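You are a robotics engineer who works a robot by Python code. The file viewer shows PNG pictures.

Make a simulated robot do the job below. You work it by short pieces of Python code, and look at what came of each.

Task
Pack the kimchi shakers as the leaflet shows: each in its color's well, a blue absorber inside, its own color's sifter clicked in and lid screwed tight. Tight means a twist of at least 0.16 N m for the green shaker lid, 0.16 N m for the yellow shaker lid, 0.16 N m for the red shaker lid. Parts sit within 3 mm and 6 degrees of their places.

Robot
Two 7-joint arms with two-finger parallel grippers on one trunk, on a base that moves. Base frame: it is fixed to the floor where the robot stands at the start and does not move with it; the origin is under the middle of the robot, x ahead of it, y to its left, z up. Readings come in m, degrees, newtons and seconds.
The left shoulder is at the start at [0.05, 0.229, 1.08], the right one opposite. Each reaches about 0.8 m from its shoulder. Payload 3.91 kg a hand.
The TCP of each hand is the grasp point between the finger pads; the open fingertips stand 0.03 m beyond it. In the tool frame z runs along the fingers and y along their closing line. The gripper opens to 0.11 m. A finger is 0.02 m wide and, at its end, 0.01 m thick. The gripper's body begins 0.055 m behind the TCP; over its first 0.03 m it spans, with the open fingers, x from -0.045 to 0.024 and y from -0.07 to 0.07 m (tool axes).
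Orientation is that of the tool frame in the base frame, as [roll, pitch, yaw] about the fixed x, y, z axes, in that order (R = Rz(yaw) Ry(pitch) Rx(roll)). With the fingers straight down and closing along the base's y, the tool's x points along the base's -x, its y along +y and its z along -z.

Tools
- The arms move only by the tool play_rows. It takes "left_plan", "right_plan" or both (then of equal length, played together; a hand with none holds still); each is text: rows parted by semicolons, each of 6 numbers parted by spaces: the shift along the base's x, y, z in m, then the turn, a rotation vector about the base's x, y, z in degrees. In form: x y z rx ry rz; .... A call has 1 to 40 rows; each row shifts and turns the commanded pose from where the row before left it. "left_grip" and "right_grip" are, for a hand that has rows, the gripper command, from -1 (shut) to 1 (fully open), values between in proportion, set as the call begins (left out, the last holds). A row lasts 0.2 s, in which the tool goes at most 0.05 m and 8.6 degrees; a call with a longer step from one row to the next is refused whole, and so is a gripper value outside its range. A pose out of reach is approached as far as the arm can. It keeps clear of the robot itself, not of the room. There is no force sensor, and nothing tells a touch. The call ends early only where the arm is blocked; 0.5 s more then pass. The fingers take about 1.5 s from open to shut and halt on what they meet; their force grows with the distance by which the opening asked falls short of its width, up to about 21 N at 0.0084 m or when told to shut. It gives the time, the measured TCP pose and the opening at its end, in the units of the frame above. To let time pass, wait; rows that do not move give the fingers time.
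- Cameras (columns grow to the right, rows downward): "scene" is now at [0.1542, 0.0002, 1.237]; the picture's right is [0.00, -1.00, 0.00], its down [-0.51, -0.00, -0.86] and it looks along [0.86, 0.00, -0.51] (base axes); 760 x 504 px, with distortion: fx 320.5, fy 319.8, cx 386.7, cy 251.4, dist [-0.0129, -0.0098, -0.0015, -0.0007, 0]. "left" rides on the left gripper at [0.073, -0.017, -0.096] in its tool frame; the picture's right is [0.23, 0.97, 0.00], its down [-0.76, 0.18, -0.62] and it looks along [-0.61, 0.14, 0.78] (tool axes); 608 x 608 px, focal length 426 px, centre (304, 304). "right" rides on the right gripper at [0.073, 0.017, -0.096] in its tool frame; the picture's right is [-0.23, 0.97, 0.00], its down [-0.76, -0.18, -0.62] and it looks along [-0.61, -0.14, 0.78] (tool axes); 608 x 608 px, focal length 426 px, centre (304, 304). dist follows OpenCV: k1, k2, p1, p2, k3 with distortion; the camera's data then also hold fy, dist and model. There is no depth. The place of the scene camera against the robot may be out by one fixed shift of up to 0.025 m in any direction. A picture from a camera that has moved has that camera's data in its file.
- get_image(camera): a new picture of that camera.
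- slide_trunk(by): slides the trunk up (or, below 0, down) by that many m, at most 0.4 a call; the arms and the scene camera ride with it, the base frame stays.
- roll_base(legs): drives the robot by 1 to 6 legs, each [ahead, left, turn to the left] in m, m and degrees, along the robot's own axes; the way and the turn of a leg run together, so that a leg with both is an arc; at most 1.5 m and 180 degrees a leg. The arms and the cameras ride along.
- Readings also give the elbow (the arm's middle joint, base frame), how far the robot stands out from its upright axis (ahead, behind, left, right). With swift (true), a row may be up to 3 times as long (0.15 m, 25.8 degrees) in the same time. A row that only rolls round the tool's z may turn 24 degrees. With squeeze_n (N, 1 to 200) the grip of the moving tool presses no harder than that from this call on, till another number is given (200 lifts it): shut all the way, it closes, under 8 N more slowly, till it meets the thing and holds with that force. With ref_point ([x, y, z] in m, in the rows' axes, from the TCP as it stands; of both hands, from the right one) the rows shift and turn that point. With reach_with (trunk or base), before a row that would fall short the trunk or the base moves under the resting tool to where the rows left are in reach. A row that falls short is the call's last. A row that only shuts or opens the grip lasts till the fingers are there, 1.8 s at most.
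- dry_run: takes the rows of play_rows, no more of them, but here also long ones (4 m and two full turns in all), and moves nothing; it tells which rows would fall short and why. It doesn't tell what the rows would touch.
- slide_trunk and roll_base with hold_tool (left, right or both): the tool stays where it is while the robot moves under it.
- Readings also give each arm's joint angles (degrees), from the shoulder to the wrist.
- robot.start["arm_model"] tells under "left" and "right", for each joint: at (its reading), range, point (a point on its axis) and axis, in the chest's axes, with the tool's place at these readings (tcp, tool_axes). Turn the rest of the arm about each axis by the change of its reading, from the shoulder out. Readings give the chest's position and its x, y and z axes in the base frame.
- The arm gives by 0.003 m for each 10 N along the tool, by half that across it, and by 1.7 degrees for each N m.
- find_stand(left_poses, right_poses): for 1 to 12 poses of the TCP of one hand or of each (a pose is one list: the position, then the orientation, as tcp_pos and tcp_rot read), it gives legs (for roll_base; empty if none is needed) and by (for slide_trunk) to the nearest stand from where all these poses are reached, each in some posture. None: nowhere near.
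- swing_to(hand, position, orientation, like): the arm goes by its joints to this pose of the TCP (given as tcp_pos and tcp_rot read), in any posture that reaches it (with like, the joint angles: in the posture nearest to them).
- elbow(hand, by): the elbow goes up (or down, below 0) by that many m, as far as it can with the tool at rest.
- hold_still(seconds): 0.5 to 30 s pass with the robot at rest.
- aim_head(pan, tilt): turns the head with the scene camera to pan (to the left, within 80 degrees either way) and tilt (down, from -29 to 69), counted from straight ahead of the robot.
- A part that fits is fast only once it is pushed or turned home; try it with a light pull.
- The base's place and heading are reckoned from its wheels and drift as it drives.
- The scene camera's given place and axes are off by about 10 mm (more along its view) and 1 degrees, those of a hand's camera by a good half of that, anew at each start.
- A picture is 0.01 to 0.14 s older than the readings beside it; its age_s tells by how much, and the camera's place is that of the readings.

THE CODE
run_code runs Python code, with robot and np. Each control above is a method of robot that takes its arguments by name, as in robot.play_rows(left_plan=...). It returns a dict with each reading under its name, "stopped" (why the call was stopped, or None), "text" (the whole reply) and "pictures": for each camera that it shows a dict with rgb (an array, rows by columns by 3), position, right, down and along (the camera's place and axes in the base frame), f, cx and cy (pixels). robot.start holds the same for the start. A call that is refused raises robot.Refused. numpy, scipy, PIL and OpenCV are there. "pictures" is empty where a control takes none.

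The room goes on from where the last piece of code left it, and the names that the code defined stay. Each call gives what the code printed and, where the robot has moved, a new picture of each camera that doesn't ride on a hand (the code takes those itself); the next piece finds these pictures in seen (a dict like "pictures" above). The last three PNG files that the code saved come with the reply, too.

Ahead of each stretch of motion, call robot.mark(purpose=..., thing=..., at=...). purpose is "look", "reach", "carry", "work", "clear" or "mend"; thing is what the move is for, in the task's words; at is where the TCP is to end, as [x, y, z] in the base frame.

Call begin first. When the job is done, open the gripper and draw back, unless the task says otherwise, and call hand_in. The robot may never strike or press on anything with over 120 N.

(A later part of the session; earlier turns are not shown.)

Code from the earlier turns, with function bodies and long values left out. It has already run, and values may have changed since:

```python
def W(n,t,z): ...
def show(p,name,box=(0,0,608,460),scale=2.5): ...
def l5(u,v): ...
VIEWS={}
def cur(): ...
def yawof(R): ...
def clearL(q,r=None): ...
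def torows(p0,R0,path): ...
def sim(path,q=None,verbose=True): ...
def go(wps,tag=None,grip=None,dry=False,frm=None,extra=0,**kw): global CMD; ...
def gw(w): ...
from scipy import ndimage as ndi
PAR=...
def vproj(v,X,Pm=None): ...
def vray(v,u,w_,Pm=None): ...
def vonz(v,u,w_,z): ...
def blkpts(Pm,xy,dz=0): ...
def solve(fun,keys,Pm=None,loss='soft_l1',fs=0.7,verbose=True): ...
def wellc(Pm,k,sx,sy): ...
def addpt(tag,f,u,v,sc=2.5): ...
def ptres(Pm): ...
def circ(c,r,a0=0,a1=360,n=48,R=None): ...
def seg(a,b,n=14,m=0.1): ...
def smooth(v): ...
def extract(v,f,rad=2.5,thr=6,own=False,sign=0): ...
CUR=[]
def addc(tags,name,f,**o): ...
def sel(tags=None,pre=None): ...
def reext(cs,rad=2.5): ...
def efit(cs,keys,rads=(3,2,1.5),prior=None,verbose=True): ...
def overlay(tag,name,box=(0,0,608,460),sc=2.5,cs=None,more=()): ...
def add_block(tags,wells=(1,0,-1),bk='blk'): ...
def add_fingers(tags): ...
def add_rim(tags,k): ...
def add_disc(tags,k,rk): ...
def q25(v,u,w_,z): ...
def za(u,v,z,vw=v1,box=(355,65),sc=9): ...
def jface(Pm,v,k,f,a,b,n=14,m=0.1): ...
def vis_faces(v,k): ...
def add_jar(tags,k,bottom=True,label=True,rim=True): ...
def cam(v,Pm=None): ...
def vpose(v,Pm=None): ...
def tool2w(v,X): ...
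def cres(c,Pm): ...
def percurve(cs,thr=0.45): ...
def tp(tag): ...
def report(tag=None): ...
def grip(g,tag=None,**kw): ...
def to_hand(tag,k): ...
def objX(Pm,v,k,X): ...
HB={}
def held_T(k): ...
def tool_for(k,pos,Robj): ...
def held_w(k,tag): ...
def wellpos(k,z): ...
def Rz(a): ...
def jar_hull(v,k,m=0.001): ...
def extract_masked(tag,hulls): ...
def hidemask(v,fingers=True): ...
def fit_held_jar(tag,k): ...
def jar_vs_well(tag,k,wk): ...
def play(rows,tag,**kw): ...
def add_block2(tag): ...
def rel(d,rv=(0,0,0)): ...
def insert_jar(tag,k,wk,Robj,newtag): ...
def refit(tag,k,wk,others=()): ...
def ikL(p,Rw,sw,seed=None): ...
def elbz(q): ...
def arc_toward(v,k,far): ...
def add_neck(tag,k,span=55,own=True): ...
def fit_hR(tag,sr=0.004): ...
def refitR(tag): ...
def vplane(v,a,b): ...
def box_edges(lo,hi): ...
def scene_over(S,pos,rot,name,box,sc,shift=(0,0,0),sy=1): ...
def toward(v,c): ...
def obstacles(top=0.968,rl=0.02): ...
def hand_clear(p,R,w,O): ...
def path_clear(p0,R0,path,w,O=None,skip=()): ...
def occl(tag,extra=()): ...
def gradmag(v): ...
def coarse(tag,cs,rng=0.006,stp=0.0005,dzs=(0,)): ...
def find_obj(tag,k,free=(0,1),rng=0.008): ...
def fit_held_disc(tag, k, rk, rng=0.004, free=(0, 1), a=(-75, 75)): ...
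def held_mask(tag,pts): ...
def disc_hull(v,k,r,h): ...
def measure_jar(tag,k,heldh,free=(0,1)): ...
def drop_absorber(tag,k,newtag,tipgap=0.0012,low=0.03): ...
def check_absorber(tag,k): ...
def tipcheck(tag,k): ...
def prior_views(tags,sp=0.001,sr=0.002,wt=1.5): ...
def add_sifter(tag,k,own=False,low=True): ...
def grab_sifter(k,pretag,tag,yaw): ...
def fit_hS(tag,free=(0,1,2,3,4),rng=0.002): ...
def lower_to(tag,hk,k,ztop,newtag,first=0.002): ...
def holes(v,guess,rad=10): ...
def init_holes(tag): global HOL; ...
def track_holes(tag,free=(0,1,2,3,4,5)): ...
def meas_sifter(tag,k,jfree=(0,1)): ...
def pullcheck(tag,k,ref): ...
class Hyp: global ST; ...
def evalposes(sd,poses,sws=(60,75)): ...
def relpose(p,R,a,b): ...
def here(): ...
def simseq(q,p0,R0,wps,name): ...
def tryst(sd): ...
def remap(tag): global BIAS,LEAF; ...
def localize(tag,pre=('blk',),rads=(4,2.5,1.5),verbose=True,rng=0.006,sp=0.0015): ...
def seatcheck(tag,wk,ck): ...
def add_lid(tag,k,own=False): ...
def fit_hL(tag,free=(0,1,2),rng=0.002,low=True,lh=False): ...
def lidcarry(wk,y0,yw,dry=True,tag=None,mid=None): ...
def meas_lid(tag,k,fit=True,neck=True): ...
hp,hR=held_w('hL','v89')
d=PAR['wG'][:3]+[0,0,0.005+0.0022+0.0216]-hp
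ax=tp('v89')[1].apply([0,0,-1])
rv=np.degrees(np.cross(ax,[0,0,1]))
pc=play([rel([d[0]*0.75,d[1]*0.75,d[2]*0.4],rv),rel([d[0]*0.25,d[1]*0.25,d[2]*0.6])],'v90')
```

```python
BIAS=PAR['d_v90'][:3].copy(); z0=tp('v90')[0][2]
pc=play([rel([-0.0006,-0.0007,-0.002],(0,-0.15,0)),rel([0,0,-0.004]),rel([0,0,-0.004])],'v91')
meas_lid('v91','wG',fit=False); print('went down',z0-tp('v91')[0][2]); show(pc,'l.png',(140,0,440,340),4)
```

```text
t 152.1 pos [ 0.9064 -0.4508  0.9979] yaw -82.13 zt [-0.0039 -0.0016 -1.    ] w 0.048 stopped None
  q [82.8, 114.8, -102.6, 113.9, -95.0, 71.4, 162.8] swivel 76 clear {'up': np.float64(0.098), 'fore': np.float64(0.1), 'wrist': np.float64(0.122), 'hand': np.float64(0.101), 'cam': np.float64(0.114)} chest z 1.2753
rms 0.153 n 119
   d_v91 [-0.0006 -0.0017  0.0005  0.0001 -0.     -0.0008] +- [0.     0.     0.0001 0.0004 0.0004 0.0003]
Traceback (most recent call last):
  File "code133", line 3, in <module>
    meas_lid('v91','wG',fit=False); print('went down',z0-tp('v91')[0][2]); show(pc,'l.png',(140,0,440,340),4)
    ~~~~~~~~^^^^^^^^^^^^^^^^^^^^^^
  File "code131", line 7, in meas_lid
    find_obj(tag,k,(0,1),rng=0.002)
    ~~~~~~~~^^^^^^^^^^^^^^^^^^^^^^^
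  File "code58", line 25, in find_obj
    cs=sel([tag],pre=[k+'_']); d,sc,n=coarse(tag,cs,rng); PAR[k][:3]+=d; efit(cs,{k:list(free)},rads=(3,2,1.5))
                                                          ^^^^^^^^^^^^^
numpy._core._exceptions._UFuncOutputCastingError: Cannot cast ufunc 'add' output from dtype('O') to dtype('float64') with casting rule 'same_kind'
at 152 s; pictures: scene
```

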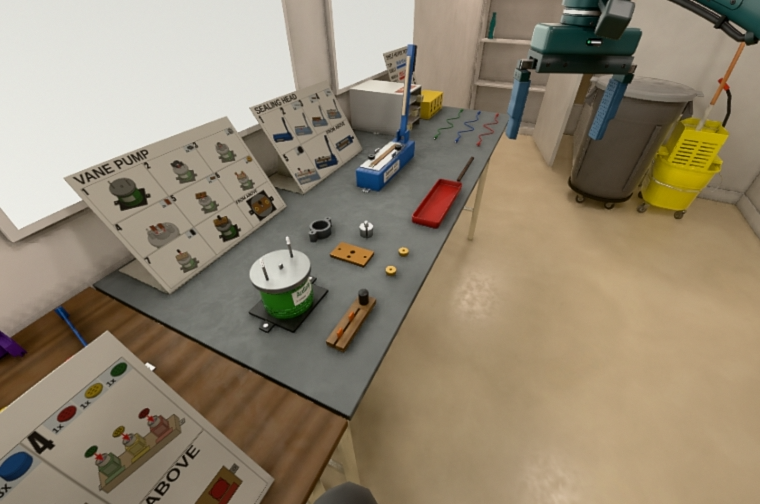

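```python
meas_lid('v91','wG',fit=False,neck=False); print('went down',z0-tp('v91')[0][2]); show(pc,'l.png',(140,0,440,340),4)
def lidshift(t1,t2):
    """how the held lid moved in the picture between two views: ribs (turn) and outline (slide)"""
    out=[]
    for t in (t1,t2):
        v=VIEWS[t]; g=v['pic']['rgb'].astype(float); a=np.arange(180-50,180+50,0.25); prof=0
        for z in np.linspace(-0.018,-0.004,8):
            uv=vproj(v,objX(PAR,v,'hL',np.c_[0.0247*np.cos(np.radians(a)),0.0247*np.sin(np.radians(a)),0*a+z]))
            prof=prof+np.stack([ndi.map_coordinates(g[...,c],[uv[:,1],uv[:,0]],order=1) for c in range(3)],1)
        prof=prof-ndi.gaussian_filter1d(prof,24,axis=0); out.append(prof)
    A,B=out; sc=[np.corrcoef(A[40:-40].ravel(),np.roll(B,-s,0)[40:-40].ravel())[0,1] for s in range(-40,41)]
    j=int(np.argmax(sc)); print('ribs: best shift %.2f deg (%.2f), at 0: %.2f'%((j-40)*0.25,sc[j],sc[40])); return A,B
A,B=lidshift('v90','v91'); lidshift('v88','v91')
f=np.abs(np.fft.rfft(B[:,0]*np.hanning(len(B)),8192)); k=np.argmax(f[20:])+20; print('rib period deg',8192*0.25/k)
```

```text
rms 0.150 n 126
   d_v91 [-0.0006 -0.0017  0.0005  0.0001  0.     -0.0008] +- [0.     0.     0.0001 0.0004 0.0004 0.0003]
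lid top - rim [-0.0001 -0.0004  0.0186] tilt [-0.2986  0.0894] axis [ 0.0054 -0.0008  1.    ] tcp z 0.9984
went down 0.010984877419362826
ribs: best shift 0.00 deg (0.98), at 0: 0.98
ribs: best shift 0.00 deg (0.89), at 0: 0.89
rib period deg 9.525581395348837
at 152 s; pictures: l.png
```

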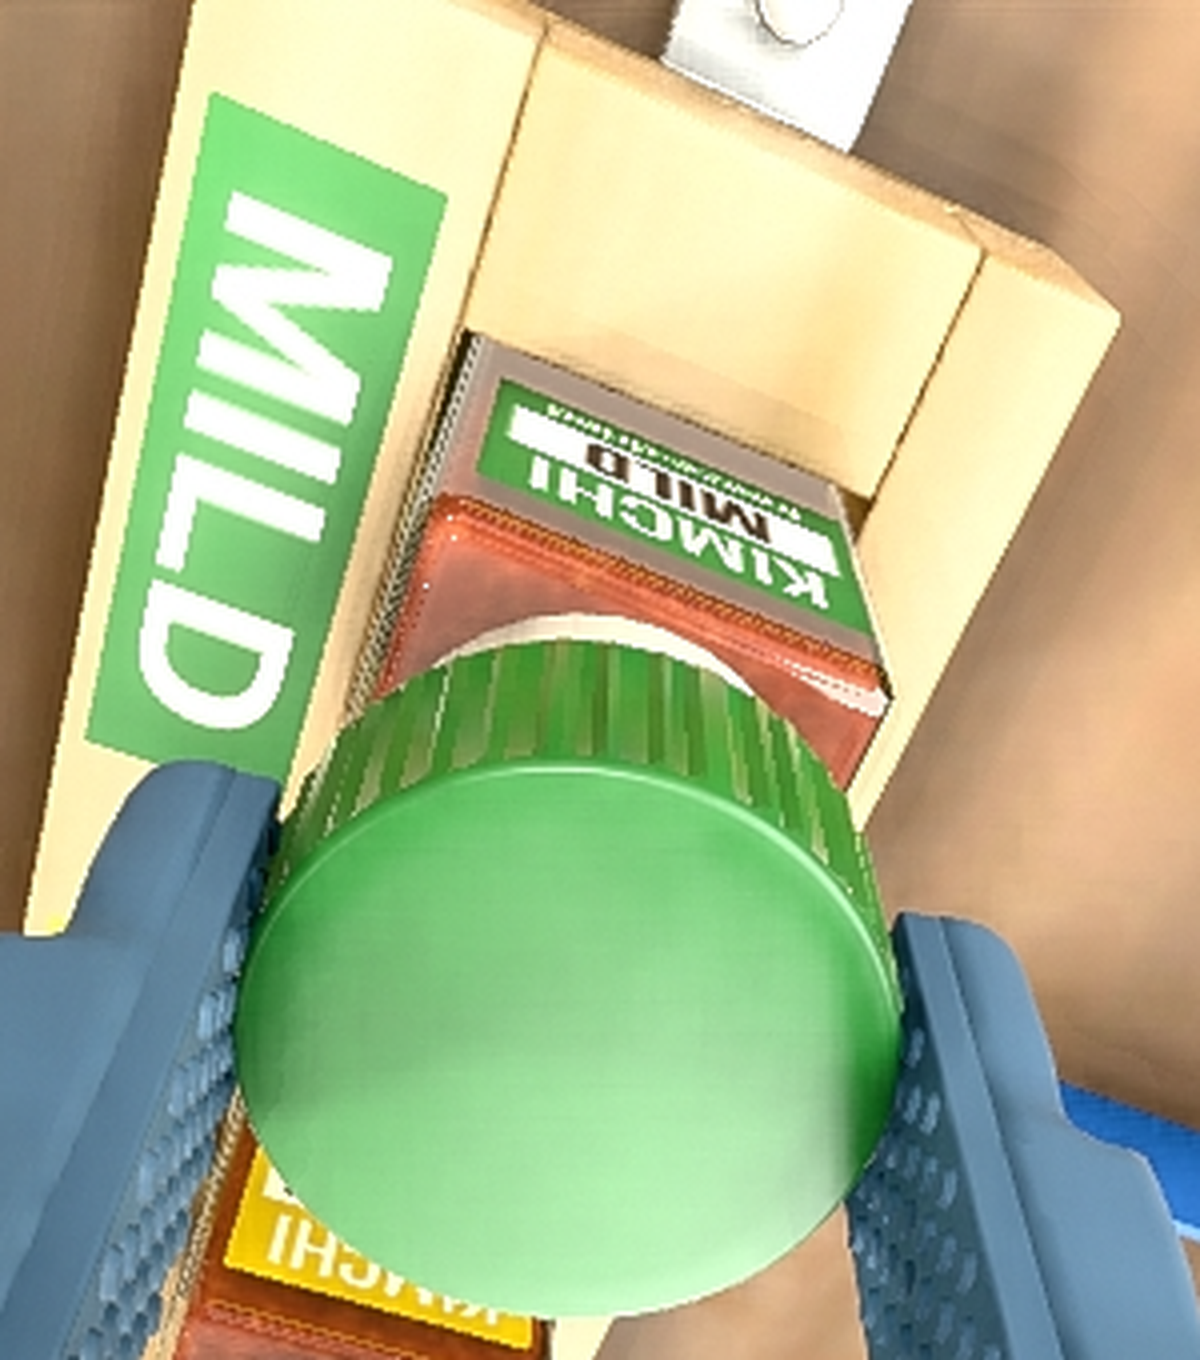

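```python
BIAS=PAR['d_v91'][:3].copy(); z0=tp('v91')[0][2]
pc=play([rel([0.0002,0.0003,-0.004]),rel([0,0,-0.004]),rel([0,0,-0.0025])],'v92')
meas_lid('v92','wG',fit=False,neck=False); print('went down',z0-tp('v92')[0][2]); show(pc,'l.png',(140,0,440,340),4); lidshift('v91','v92');
h0=PAR['hL'].copy(); fit_hL('v92',rng=0.0006); PAR['hL']=h0
```

```text
t 153.2 pos [ 0.905  -0.4497  0.9918] yaw -82.13 zt [ 0.0012 -0.0005 -1.    ] w 0.048 stopped None
  q [83.7, 114.5, -104.1, 113.6, -95.8, 70.7, 162.8] swivel 76 clear {'up': np.float64(0.097), 'fore': np.float64(0.098), 'wrist': np.float64(0.122), 'hand': np.float64(0.102), 'cam': np.float64(0.114)} chest z 1.2757
rms 0.139 n 128
   d_v92 [ 0.0007 -0.0028  0.0011  0.     -0.     -0.0007] +- [0.     0.     0.0001 0.0004 0.0004 0.0003]
lid top - rim [-0.0001 -0.0003  0.0131] tilt [0.0022 0.1088] axis [ 0.0002 -0.0019  1.    ] tcp z 0.9929
went down 0.005556345993348977
ribs: best shift 0.00 deg (0.99), at 0: 0.99
rms 0.488 n 104
   hL [0.0001 0.0002 0.0117 0.     0.     0.    ] +- [0.0001 0.0001 0.0002]
    v92 hL_low 26 mean -0.49 rms 0.63
at 153 s; pictures: scene, l.png
```

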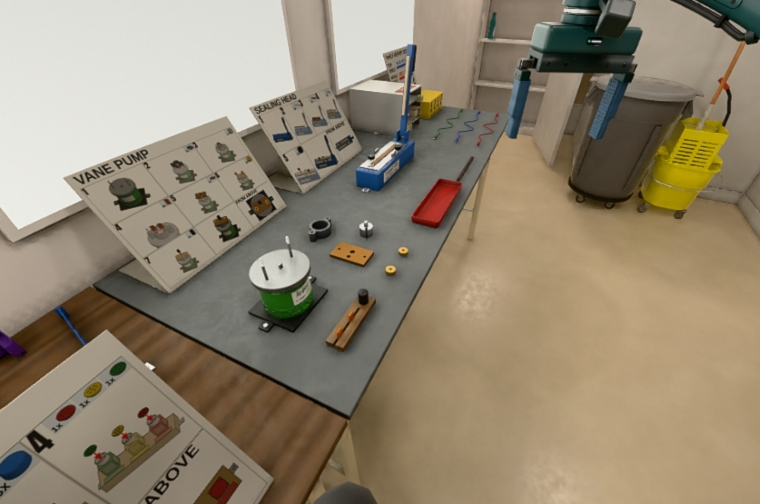

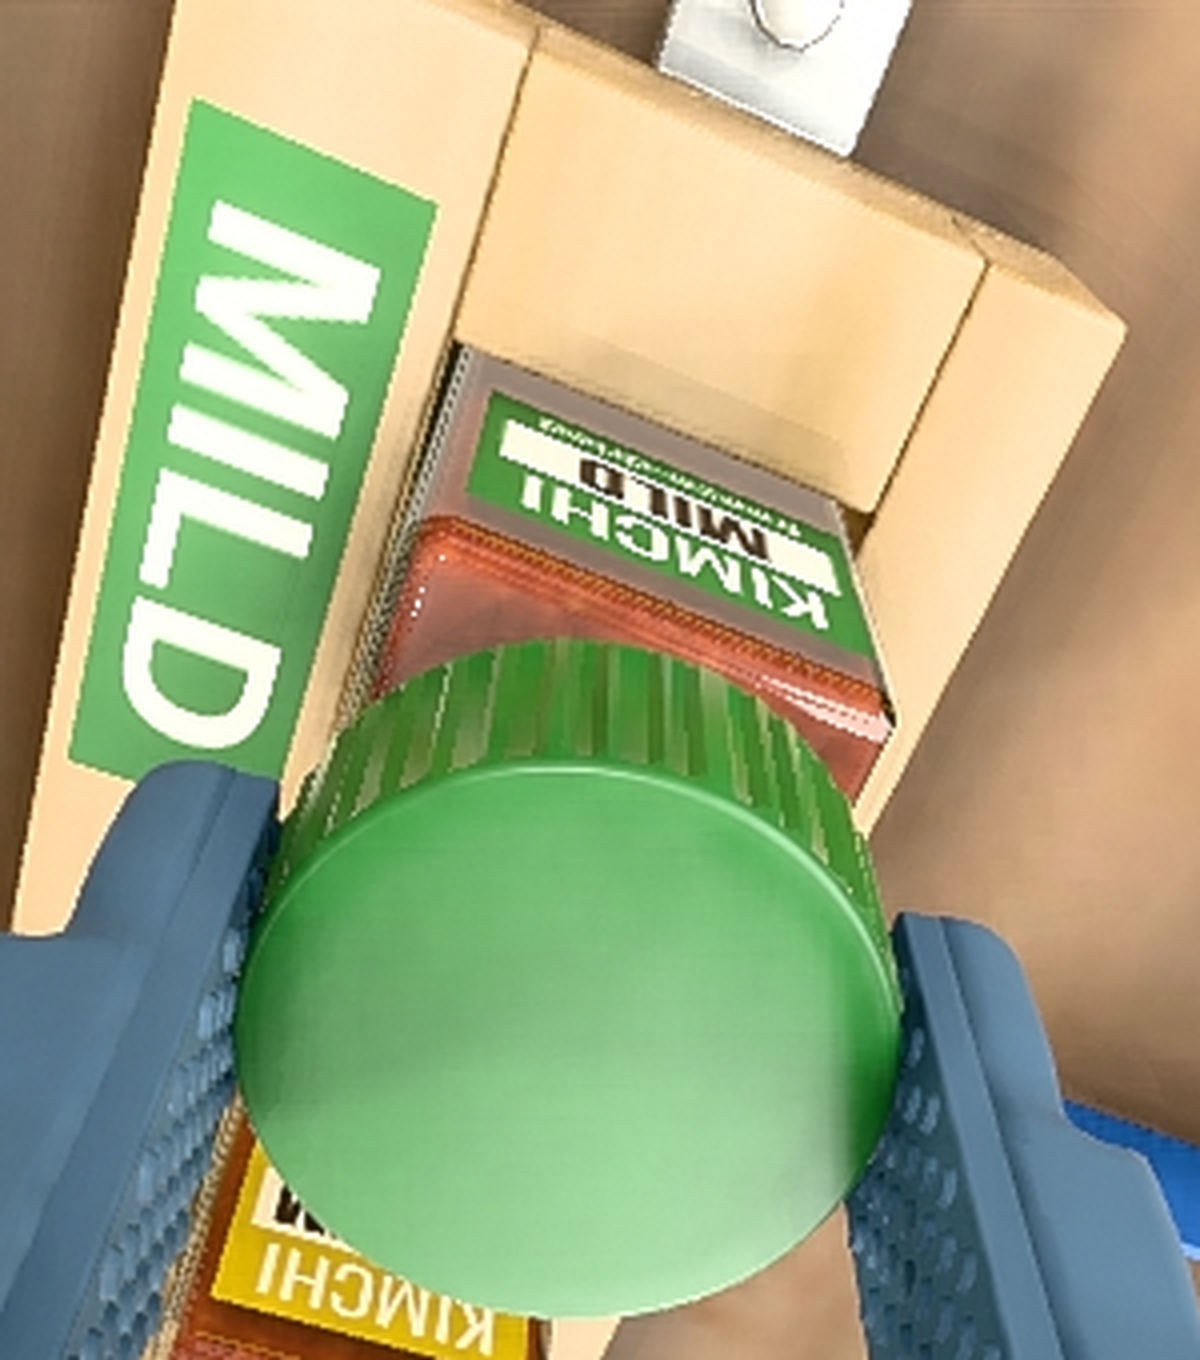

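```python
robot.mark(purpose='work',thing='green shaker lid',at=list(map(float,W(*(PAR['wG'][:3]+[0,0,0.020])))))
def turn(total,tag,dz=0.0,step=20.0,first=10.0,last=8.0):
    n=max(0,int(np.ceil((total-first-last)/step))); a=[first]+[(total-first-last)/max(n,1)]*n+[last] if total>first+last else [total/2]*2
    y0=yawof(cur()[1]); q0=ST['left_joint angles'][6]
    pc=play([rel([0,0,dz*x/total],(0,0,-x)) for x in a],tag)
    y1=yawof(cur()[1]); print('asked',total,'turned %.2f'%(total+((y0-y1-total+180)%360-180)),'j7 by %.1f'%(q0-ST['left_joint angles'][6])); return pc
pc=turn(190,'v93'); show(pc,'l.png')
BIAS=np.zeros(3); meas_lid('v93','wG',fit=False,neck=False); lidshift('v92','v93');
```

```text
t 155.7 pos [ 0.9088 -0.4524  0.9902] yaw 87.85 zt [-0.0023  0.0074 -1.    ] w 0.048 stopped None
  q [76.5, 113.8, -99.1, 113.5, -93.6, 68.6, -26.8] swivel 73 clear {'up': np.float64(0.104), 'fore': np.float64(0.104), 'wrist': np.float64(0.124), 'hand': np.float64(0.107), 'cam': np.float64(0.164)} chest z 1.2713
asked 190 turned 190.02 j7 by 189.6
rms 0.174 n 116
   d_v93 [-0.0033  0.0001  0.0005 -0.      0.     -0.0002] +- [0.     0.     0.0001 0.0004 0.0004 0.0004]
lid top - rim [-0.0004 -0.0001  0.0109] tilt [ 0.0816 -0.2689] axis [ 0.0013 -0.0047  1.    ] tcp z 0.9907
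ribs: best shift 0.00 deg (0.91), at 0: 0.91
at 156 s; pictures: scene, l.png
```

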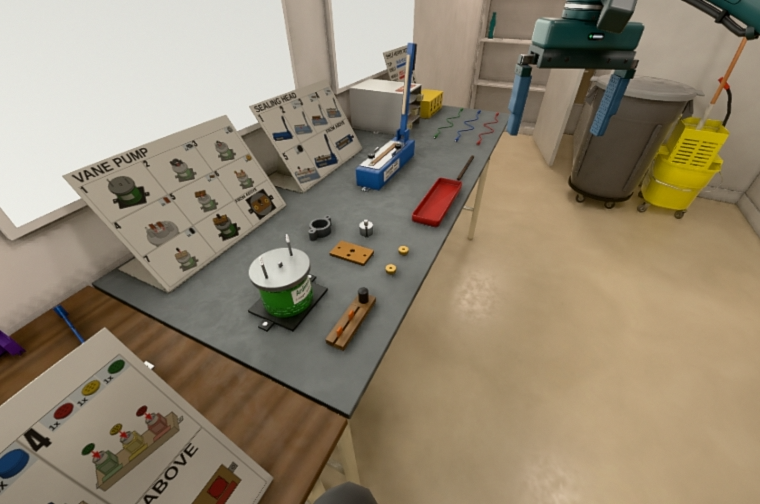

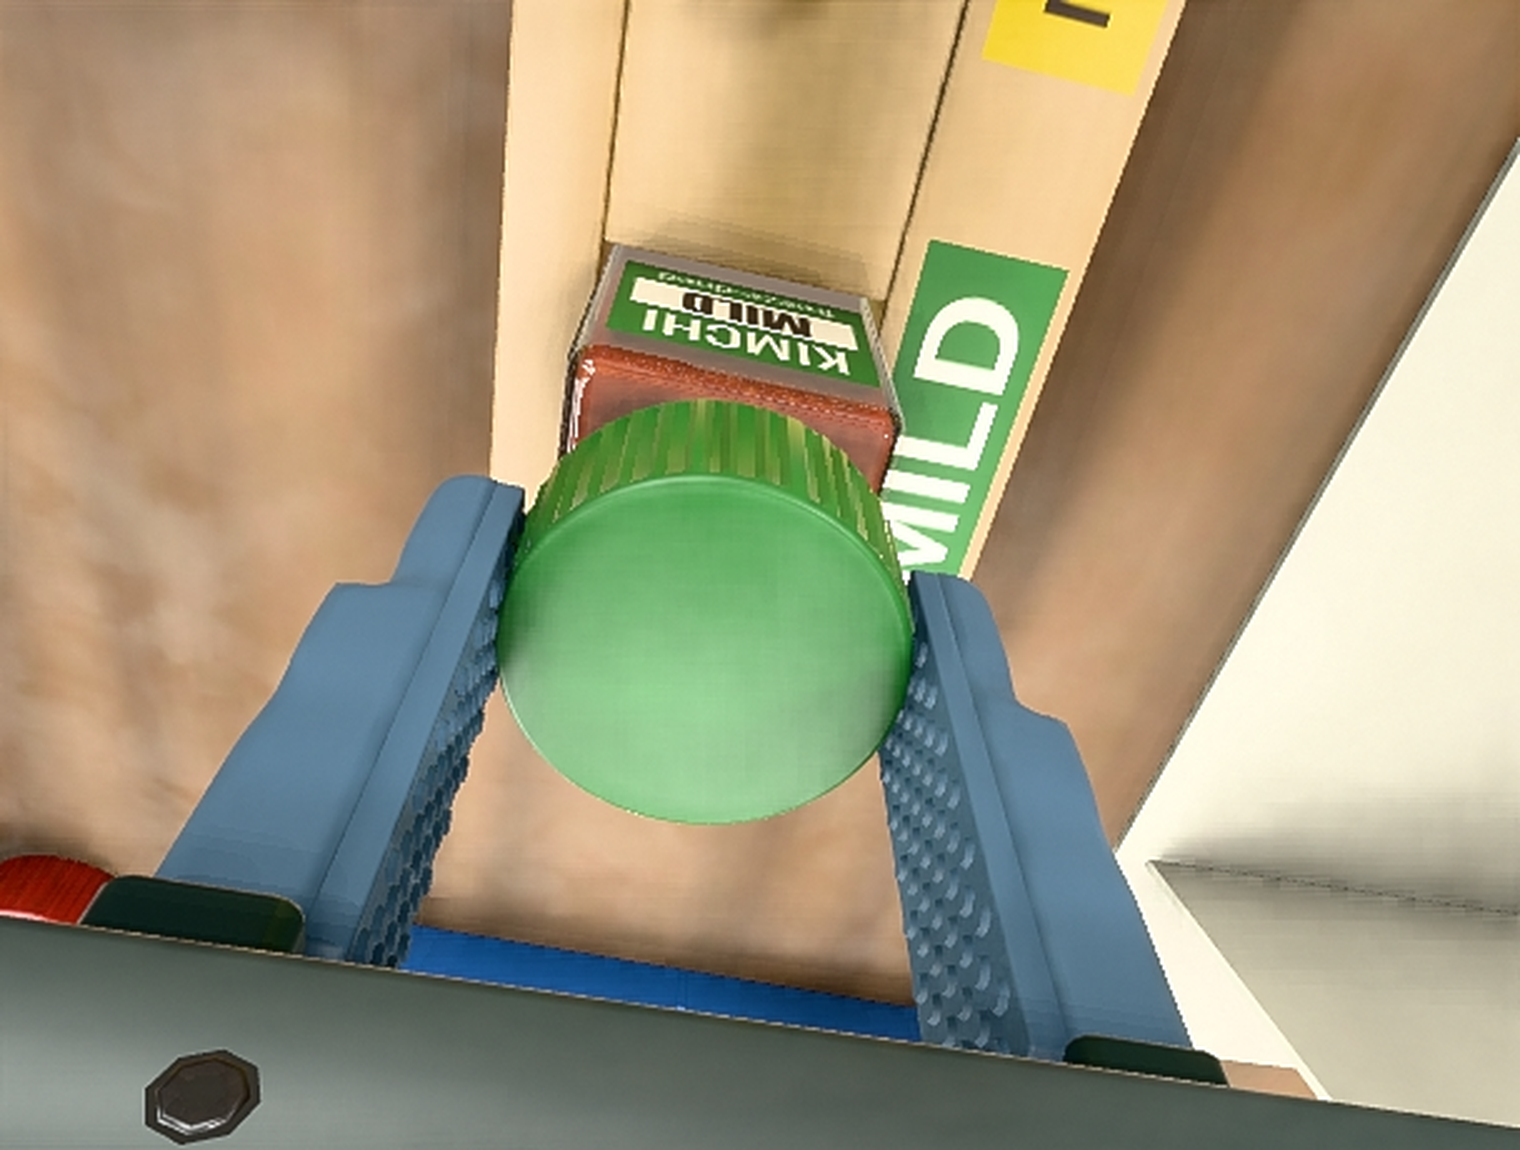

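```python
pc=turn(138,'v94',step=16); show(pc,'l.png')
meas_lid('v94','wG',fit=False,neck=False); lidshift('v93','v94');
```

```text
t 158.1 pos [ 0.9058 -0.451   0.9888] yaw -50.22 zt [ 0.0064 -0.0015 -1.    ] w 0.048 stopped None
  q [74.6, 113.8, -98.9, 114.0, -94.2, 66.3, -164.3] swivel 71 clear {'up': np.float64(0.109), 'fore': np.float64(0.104), 'wrist': np.float64(0.121), 'hand': np.float64(0.103), 'cam': np.float64(0.068)} chest z 1.274
asked 138 turned 138.06 j7 by 137.5
rms 0.197 n 188
   d_v94 [-0.0004 -0.0013 -0.0002  0.0012 -0.0003 -0.0013] +- [0.     0.     0.0001 0.0004 0.0004 0.0002]
lid top - rim [-0.0004 -0.0002  0.0088] tilt [ 0.2202 -0.1088] axis [-0.0042 -0.001   1.    ] tcp z 0.9886
ribs: best shift 0.00 deg (0.89), at 0: 0.89
at 158 s; pictures: scene, l.png
```

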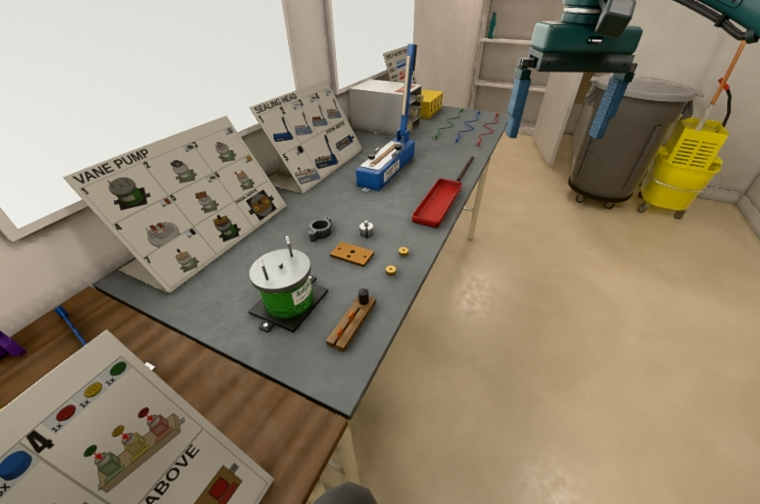

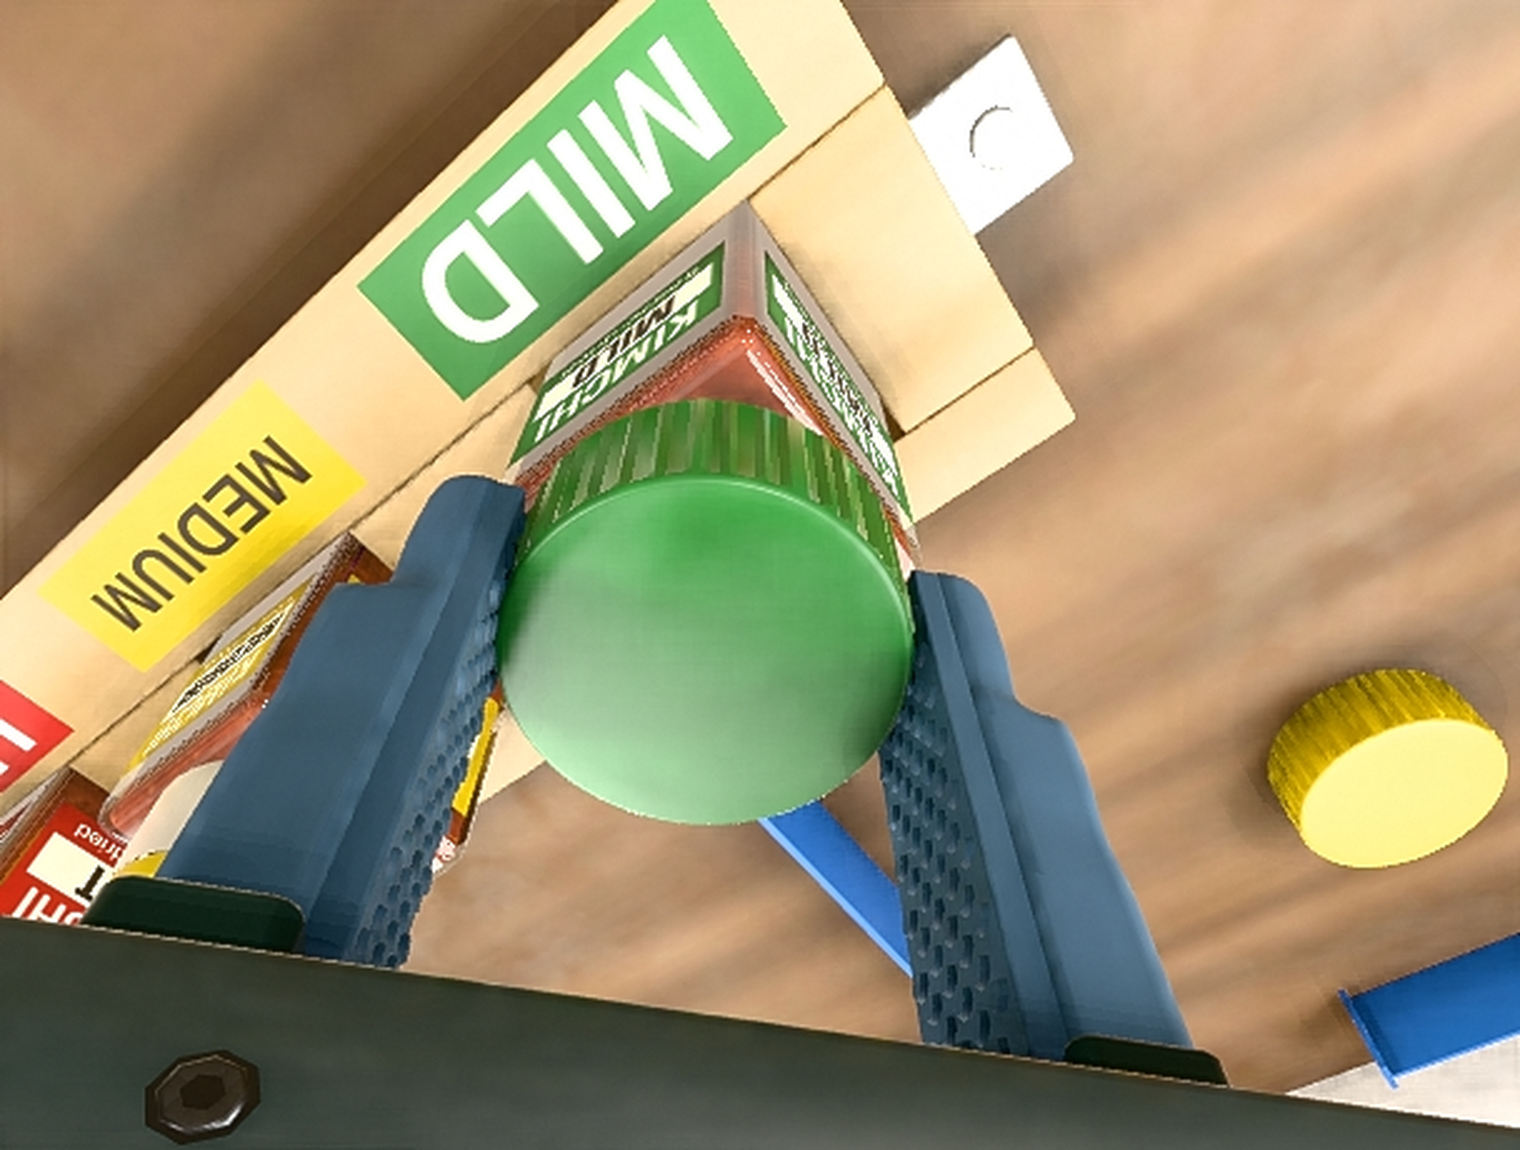

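```python
def rewind(total,tag,w=0.061,dz=0.0):
    grip(gw(w)); n=int(np.ceil((total-22)/23.5)); a=[12.0]+[(total-22)/n]*n+[10.0]
    return play([rel([0,0,dz*x/total],(0,0,x)) for x in a],tag)
def freelid(tag,k,key,zguess):
    v=VIEWS[tag]; PAR[key]=PAR[k][:3]+[0,0,zguess]
    hull=[np.r_[circ(PAR[key]+[0,0,0.001],0.026),circ(PAR[key]-[0,0,0.022],0.026)]]
    occl(tag,hull); add_block2(tag); localize(tag,sp=0.003,verbose=False)
    extract_masked(tag,[]); add_lid(tag,key); cs=sel([tag],pre=[key+'_']); d,sc,n=coarse(tag,cs,0.002,stp=0.0003); PAR[key]+=d; efit(cs,{key:None})
    p,R=tp(tag); print('lid top - rim',PAR[key]-PAR[k][:3],' lid in tool',R.inv().apply(PAR[key]-p))
pc=rewind(200,'v95'); show(pc,'l.png'); freelid('v95','wG','tG',0.0088)
```

```text
t 158.7 pos [ 0.9063 -0.4505  0.9868] yaw -50.28 zt [-0.     -0.0046 -1.    ] w 0.0612 stopped None
  q [74.6, 113.7, -99.1, 113.6, -93.7, 66.1, -164.9] swivel 71 clear {'up': np.float64(0.109), 'fore': np.float64(0.104), 'wrist': np.float64(0.122), 'hand': np.float64(0.104), 'cam': np.float64(0.069)} chest z 1.274
t 161.1 pos [ 0.9095 -0.4508  0.9882] yaw 150.17 zt [-0.0068 -0.0009 -1.    ] w 0.0612 stopped None
  q [79.1, 113.9, -102.0, 113.2, -94.4, 68.1, 35.1] swivel 73 clear {'up': np.float64(0.105), 'fore': np.float64(0.103), 'wrist': np.float64(0.124), 'hand': np.float64(0.104), 'cam': np.float64(0.197)} chest z 1.2769
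rms 0.512 n 74
   tG [ 0.906  -0.4521  0.9779] +- [0.0001 0.0001 0.0001]
lid top - rim [ 0.0002 -0.      0.0099]  lid in tool [-0.      0.0001  0.0109]
at 161 s; pictures: scene, l.png
```

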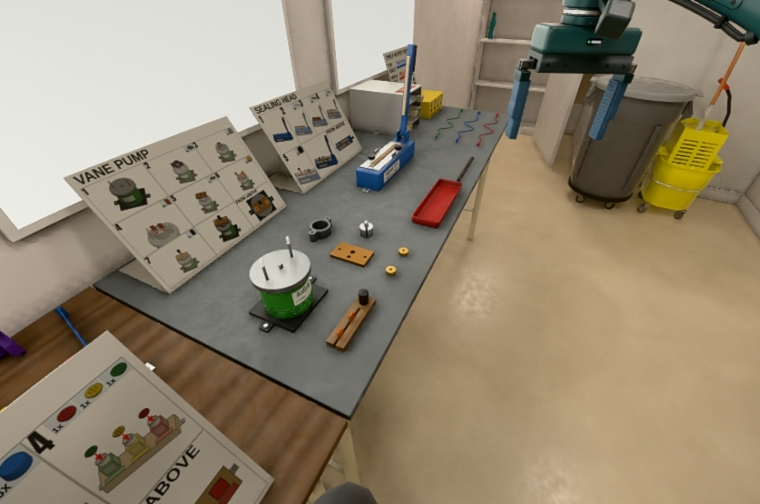

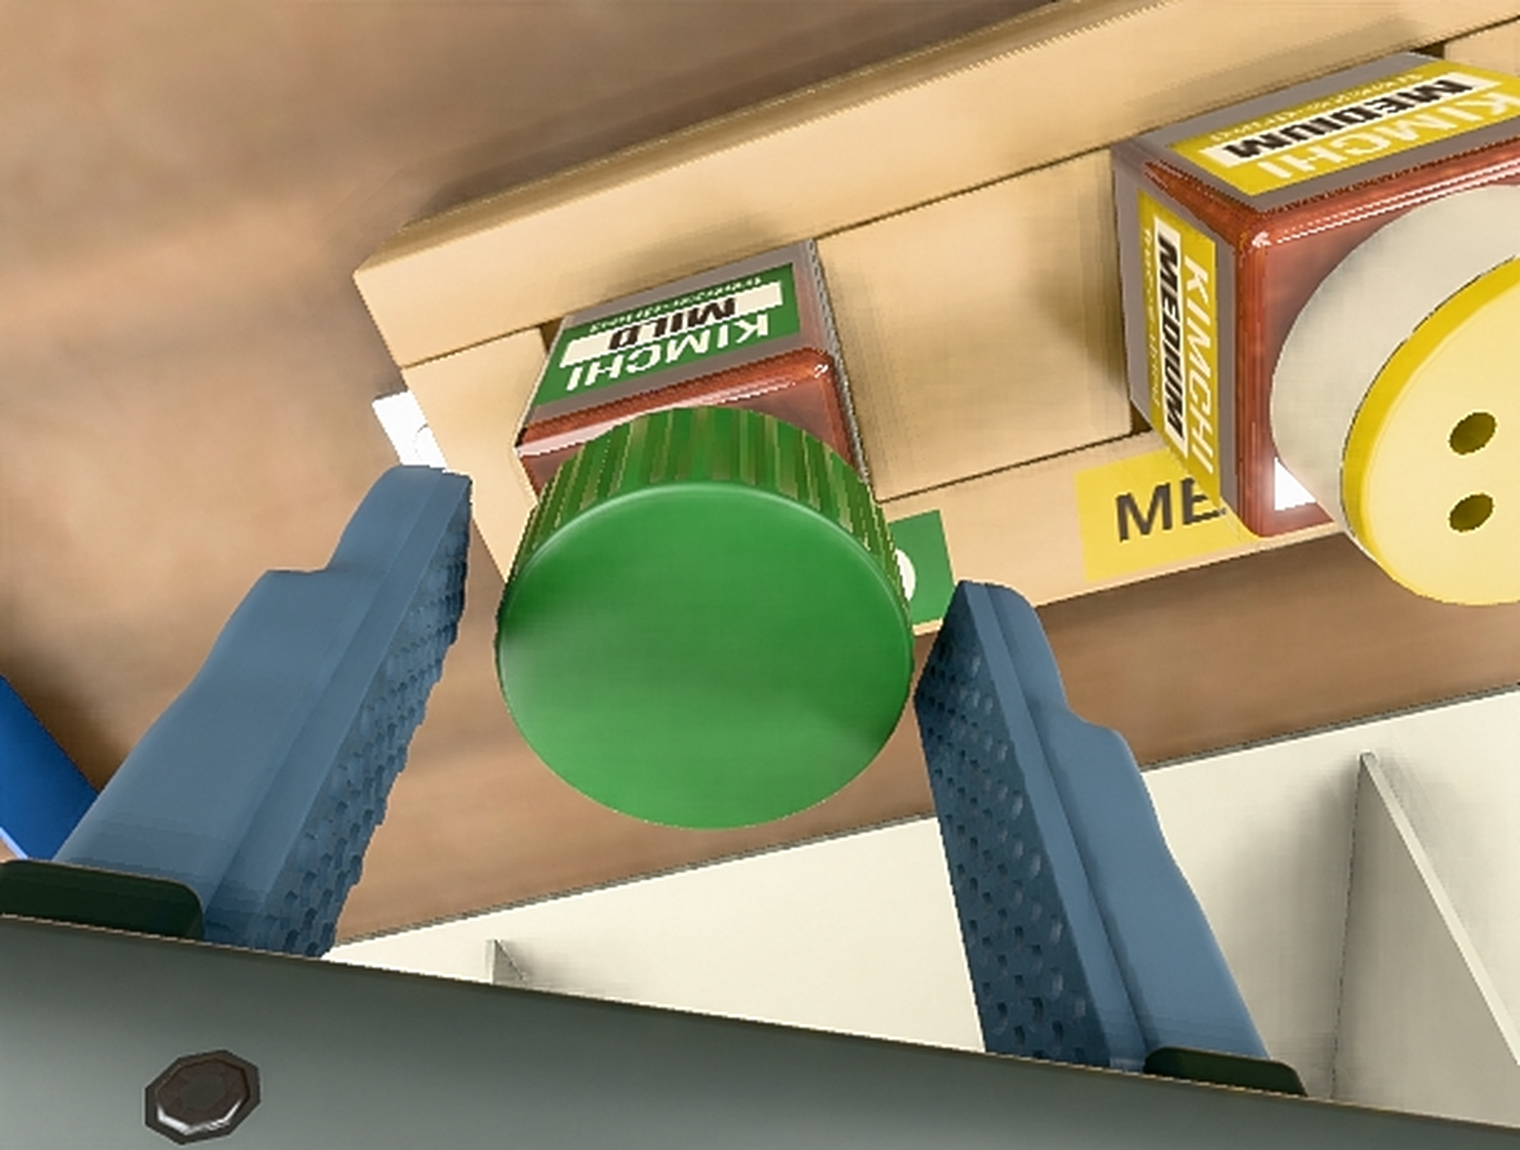

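```python
def regrip(tag,pretag,key,sq=15):
    grip(-1,tag,squeeze_n=sq); p,R=tp(pretag); HB['hL']=(R.inv()*Rz(yawof(R))).as_matrix(); x=R.inv().apply(PAR[key]-p); PAR['hL']=np.r_[x[0],0,x[2],0,0,0]; fit_hL(tag,rng=0.001)
regrip('v96','v95','tG')
pc=turn(50,'v97',dz=-0.0006,step=12,first=8,last=6); show(pc,'l.png')
meas_lid('v97','wG',fit=False,neck=False); lidshift('v96','v97');
```

```text
t 162.4 pos [ 0.9089 -0.4496  0.9883] yaw 149.68 zt [-0.0043  0.0003 -1.    ] w 0.0479 stopped None
  q [79.0, 113.8, -102.0, 113.2, -94.5, 68.0, 34.7] swivel 73 clear {'up': np.float64(0.105), 'fore': np.float64(0.103), 'wrist': np.float64(0.124), 'hand': np.float64(0.104), 'cam': np.float64(0.197)} chest z 1.2769
rms 0.562 n 95
   hL [-0.0002 -0.0001  0.0105  0.      0.      0.    ] +- [0.0001 0.     0.0001]
    v96 hL_low 16 mean -0.99 rms 1.22
t 163.8 pos [ 0.9082 -0.452   0.9875] yaw 99.78 zt [-0.0037  0.0043 -1.    ] w 0.0479 stopped None
  q [78.2, 113.6, -101.5, 113.3, -94.4, 67.9, -14.9] swivel 73 clear {'up': np.float64(0.106), 'fore': np.float64(0.104), 'wrist': np.float64(0.123), 'hand': np.float64(0.1), 'cam': np.float64(0.171)} chest z 1.2768
asked 50 turned 49.90 j7 by 49.6
rms 0.193 n 118
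   d_v97 [-0.003  -0.0003  0.0003 -0.      0.0001 -0.0003] +- [0.     0.     0.0001 0.0004 0.0004 0.0004]
lid top - rim [-0.0007  0.0001  0.0094] tilt [-0.0786  0.0343] axis [-0.0015  0.0004  1.    ] tcp z 0.9878
ribs: best shift 0.00 deg (0.92), at 0: 0.92
at 164 s; pictures: scene, l.png
```

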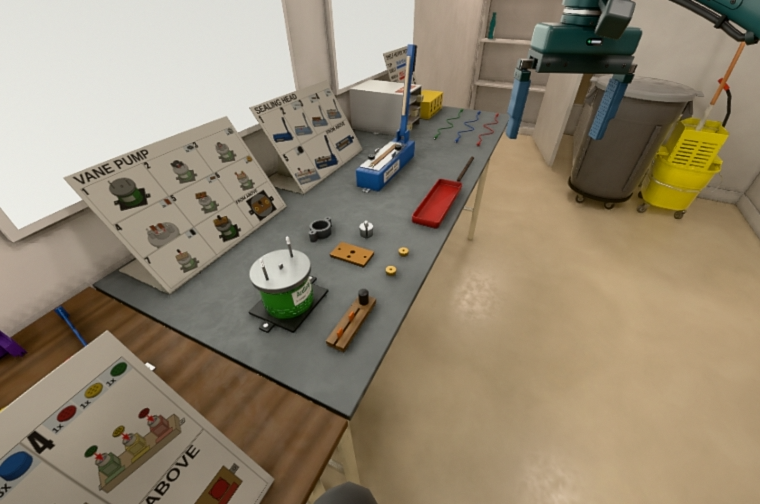

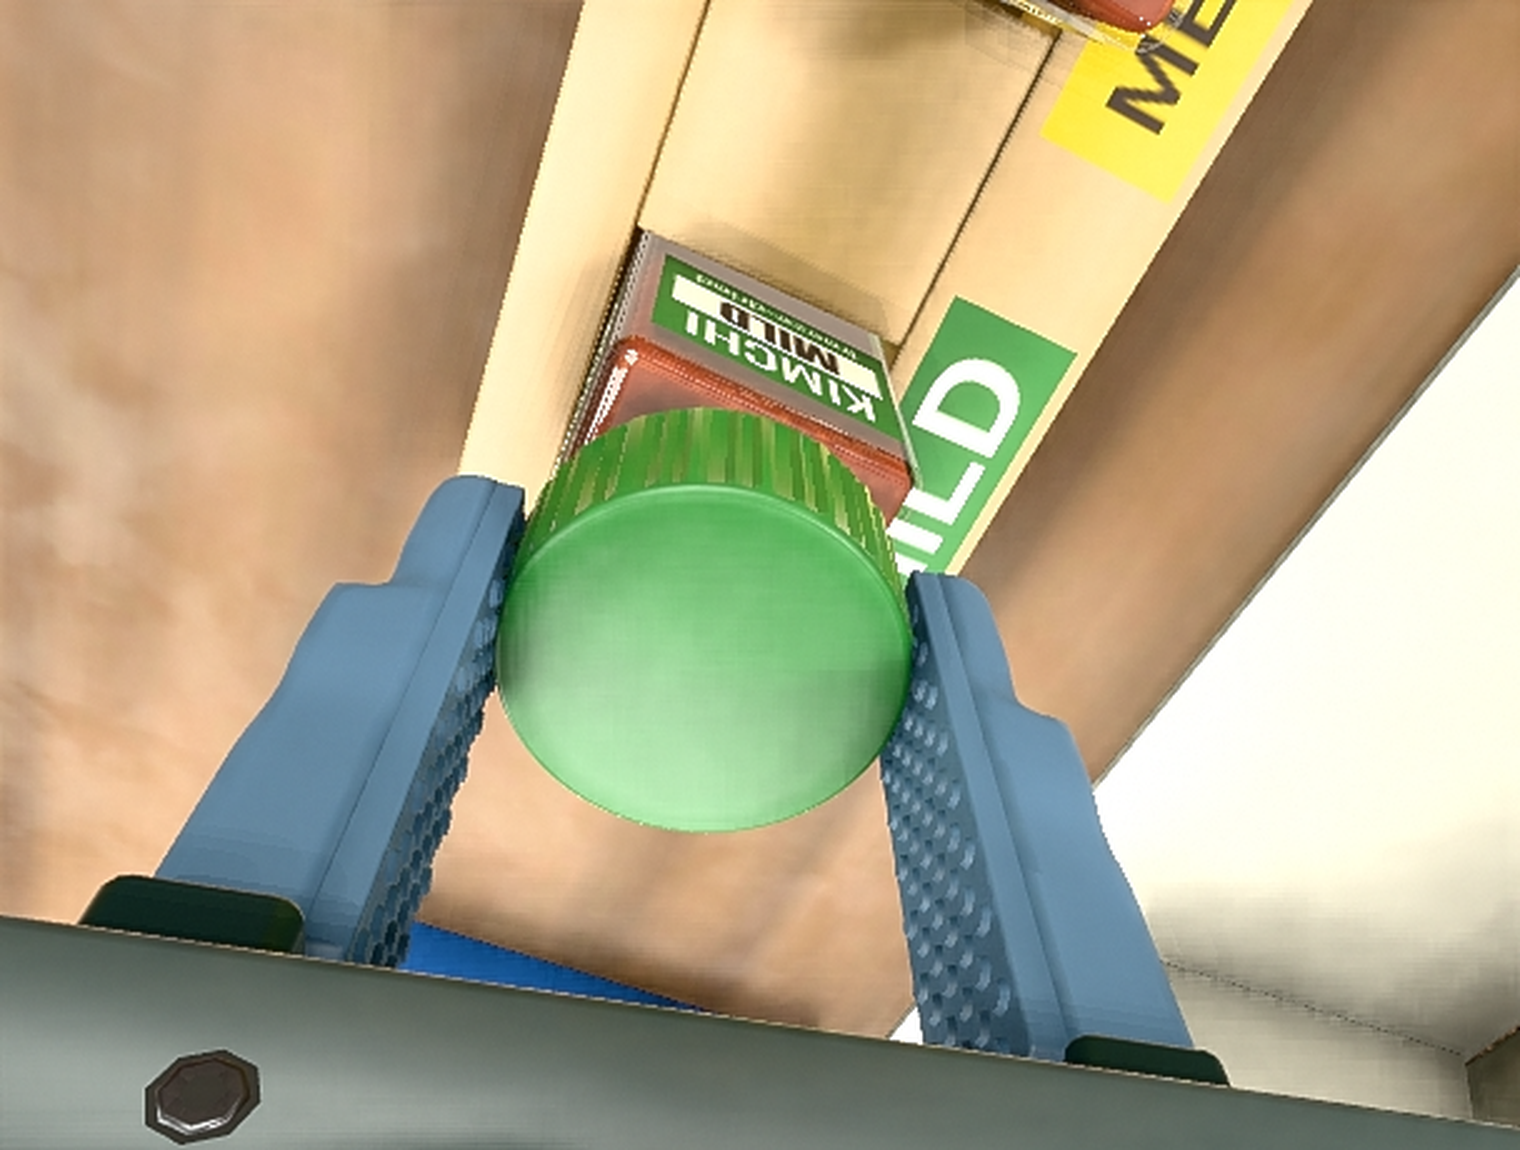

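```python
pc=turn(80,'v98',dz=-0.0009,step=14,first=8,last=6); show(pc,'l.png')
meas_lid('v98','wG',fit=False,neck=False); lidshift('v97','v98');
```

```text
t 165.5 pos [ 0.9062 -0.4524  0.985 ] yaw 20.42 zt [-0.0021  0.0045 -1.    ] w 0.0484 stopped None
  q [77.1, 113.4, -101.1, 113.3, -94.5, 67.3, -93.9] swivel 72 clear {'up': np.float64(0.108), 'fore': np.float64(0.104), 'wrist': np.float64(0.122), 'hand': np.float64(0.123), 'cam': np.float64(0.068)} chest z 1.2771
asked 80 turned 79.36 j7 by 79.0
rms 0.144 n 120
   d_v98 [-0.0019  0.0003  0.0022  0.0001 -0.      0.0004] +- [0.     0.     0.0001 0.0004 0.0004 0.0004]
lid top - rim [-0.0014  0.0001  0.0087] tilt [0.0395 0.3327] axis [0.0057 0.0014 1.    ] tcp z 0.9872
ribs: best shift 6.00 deg (0.58), at 0: -0.08
at 165 s; pictures: scene, l.png
```

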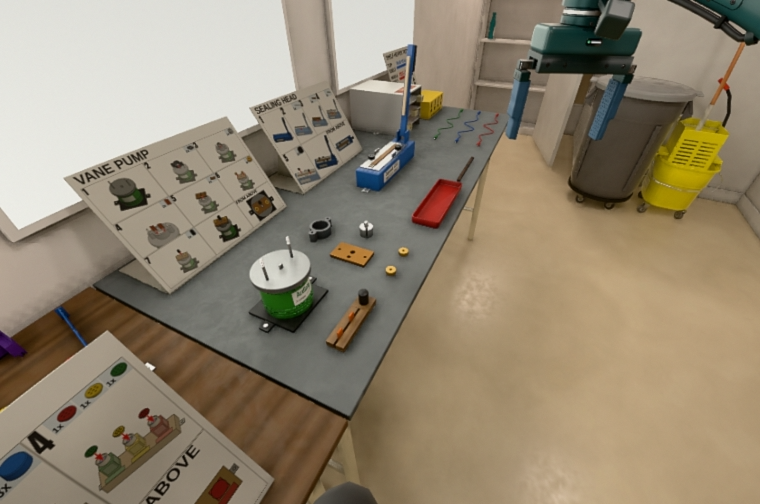

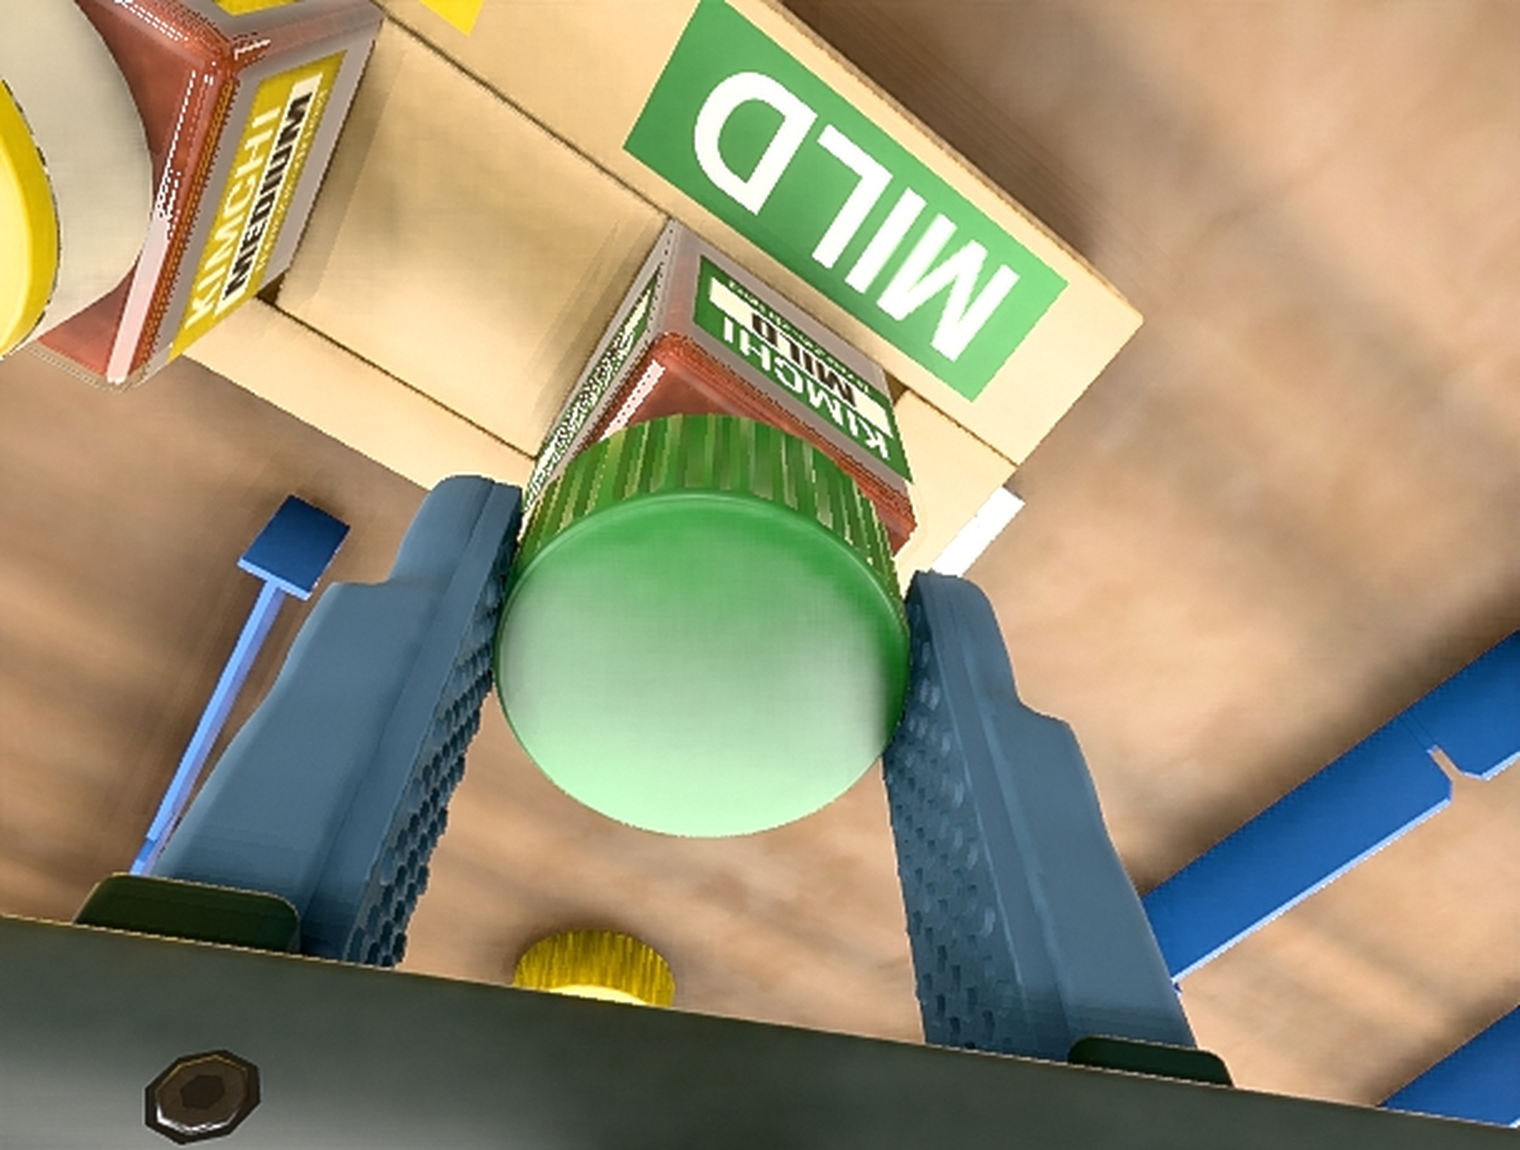

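```python
robot.mark(purpose='clear',thing='green shaker lid',at=list(map(float,W(*(PAR['wG'][:3]+[0,0,0.06])))))
pc=grip(gw(0.066),'v99',squeeze_n=200); freelid('v99','wG','tG',0.009)
print('yaw by vision: loaded %.2f, free %.2f'%(yawof(tp('v98')[1]),yawof(tp('v99')[1])))
def jarpose(tag,k,key):
    v=VIEWS[tag]; PAR['jj']=PAR[k].copy(); hull=[np.r_[circ(PAR[key]+[0,0,0.001],0.0255),circ(PAR[key]-[0,0,0.022],0.0255)]]
    extract_masked(tag,hull); add_jar(tag,'jj',bottom=False,label=True,rim=False); cs=sel([tag],pre=['jj_'])
    efit(cs,{'jj':[0,1,5]},rads=(3,2,1.5)); print('jar - well',PAR['jj'][:2]-blkpts(PAR,[[0,{'wG':.095,'wY':0,'wR':-.095}[k]]])[0][:2],'turn deg',np.degrees(PAR['jj'][5]-PAR['blk'][3]))
jarpose('v99','wG','tG')
overlay('v99','l.png',(140,0,480,360),4)
```

```text
t 166.0 pos [ 0.9069 -0.4528  0.986 ] yaw 19.92 zt [ 0.0006 -0.0028 -1.    ] w 0.0668 stopped None
  q [77.2, 113.5, -101.2, 113.3, -94.5, 66.8, -94.7] swivel 72 clear {'up': np.float64(0.108), 'fore': np.float64(0.104), 'wrist': np.float64(0.123), 'hand': np.float64(0.125), 'cam': np.float64(0.068)} chest z 1.2772
rms 0.401 n 90
   tG [ 0.9051 -0.4515  0.9762] +- [0.0001 0.     0.0001]
lid top - rim [-0.0007  0.0006  0.0082]  lid in tool [0.0004 0.0014 0.011 ]
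yaw by vision: loaded 20.44, free 19.93
rms 0.384 n 35
   jj [ 0.9066 -0.4506  0.968   0.      0.     -0.0437] +- [0.     0.0001 0.0034]
jar - well [0.0017 0.001 ] turn deg -2.012850734590236
at 166 s; pictures: scene, l.png
```

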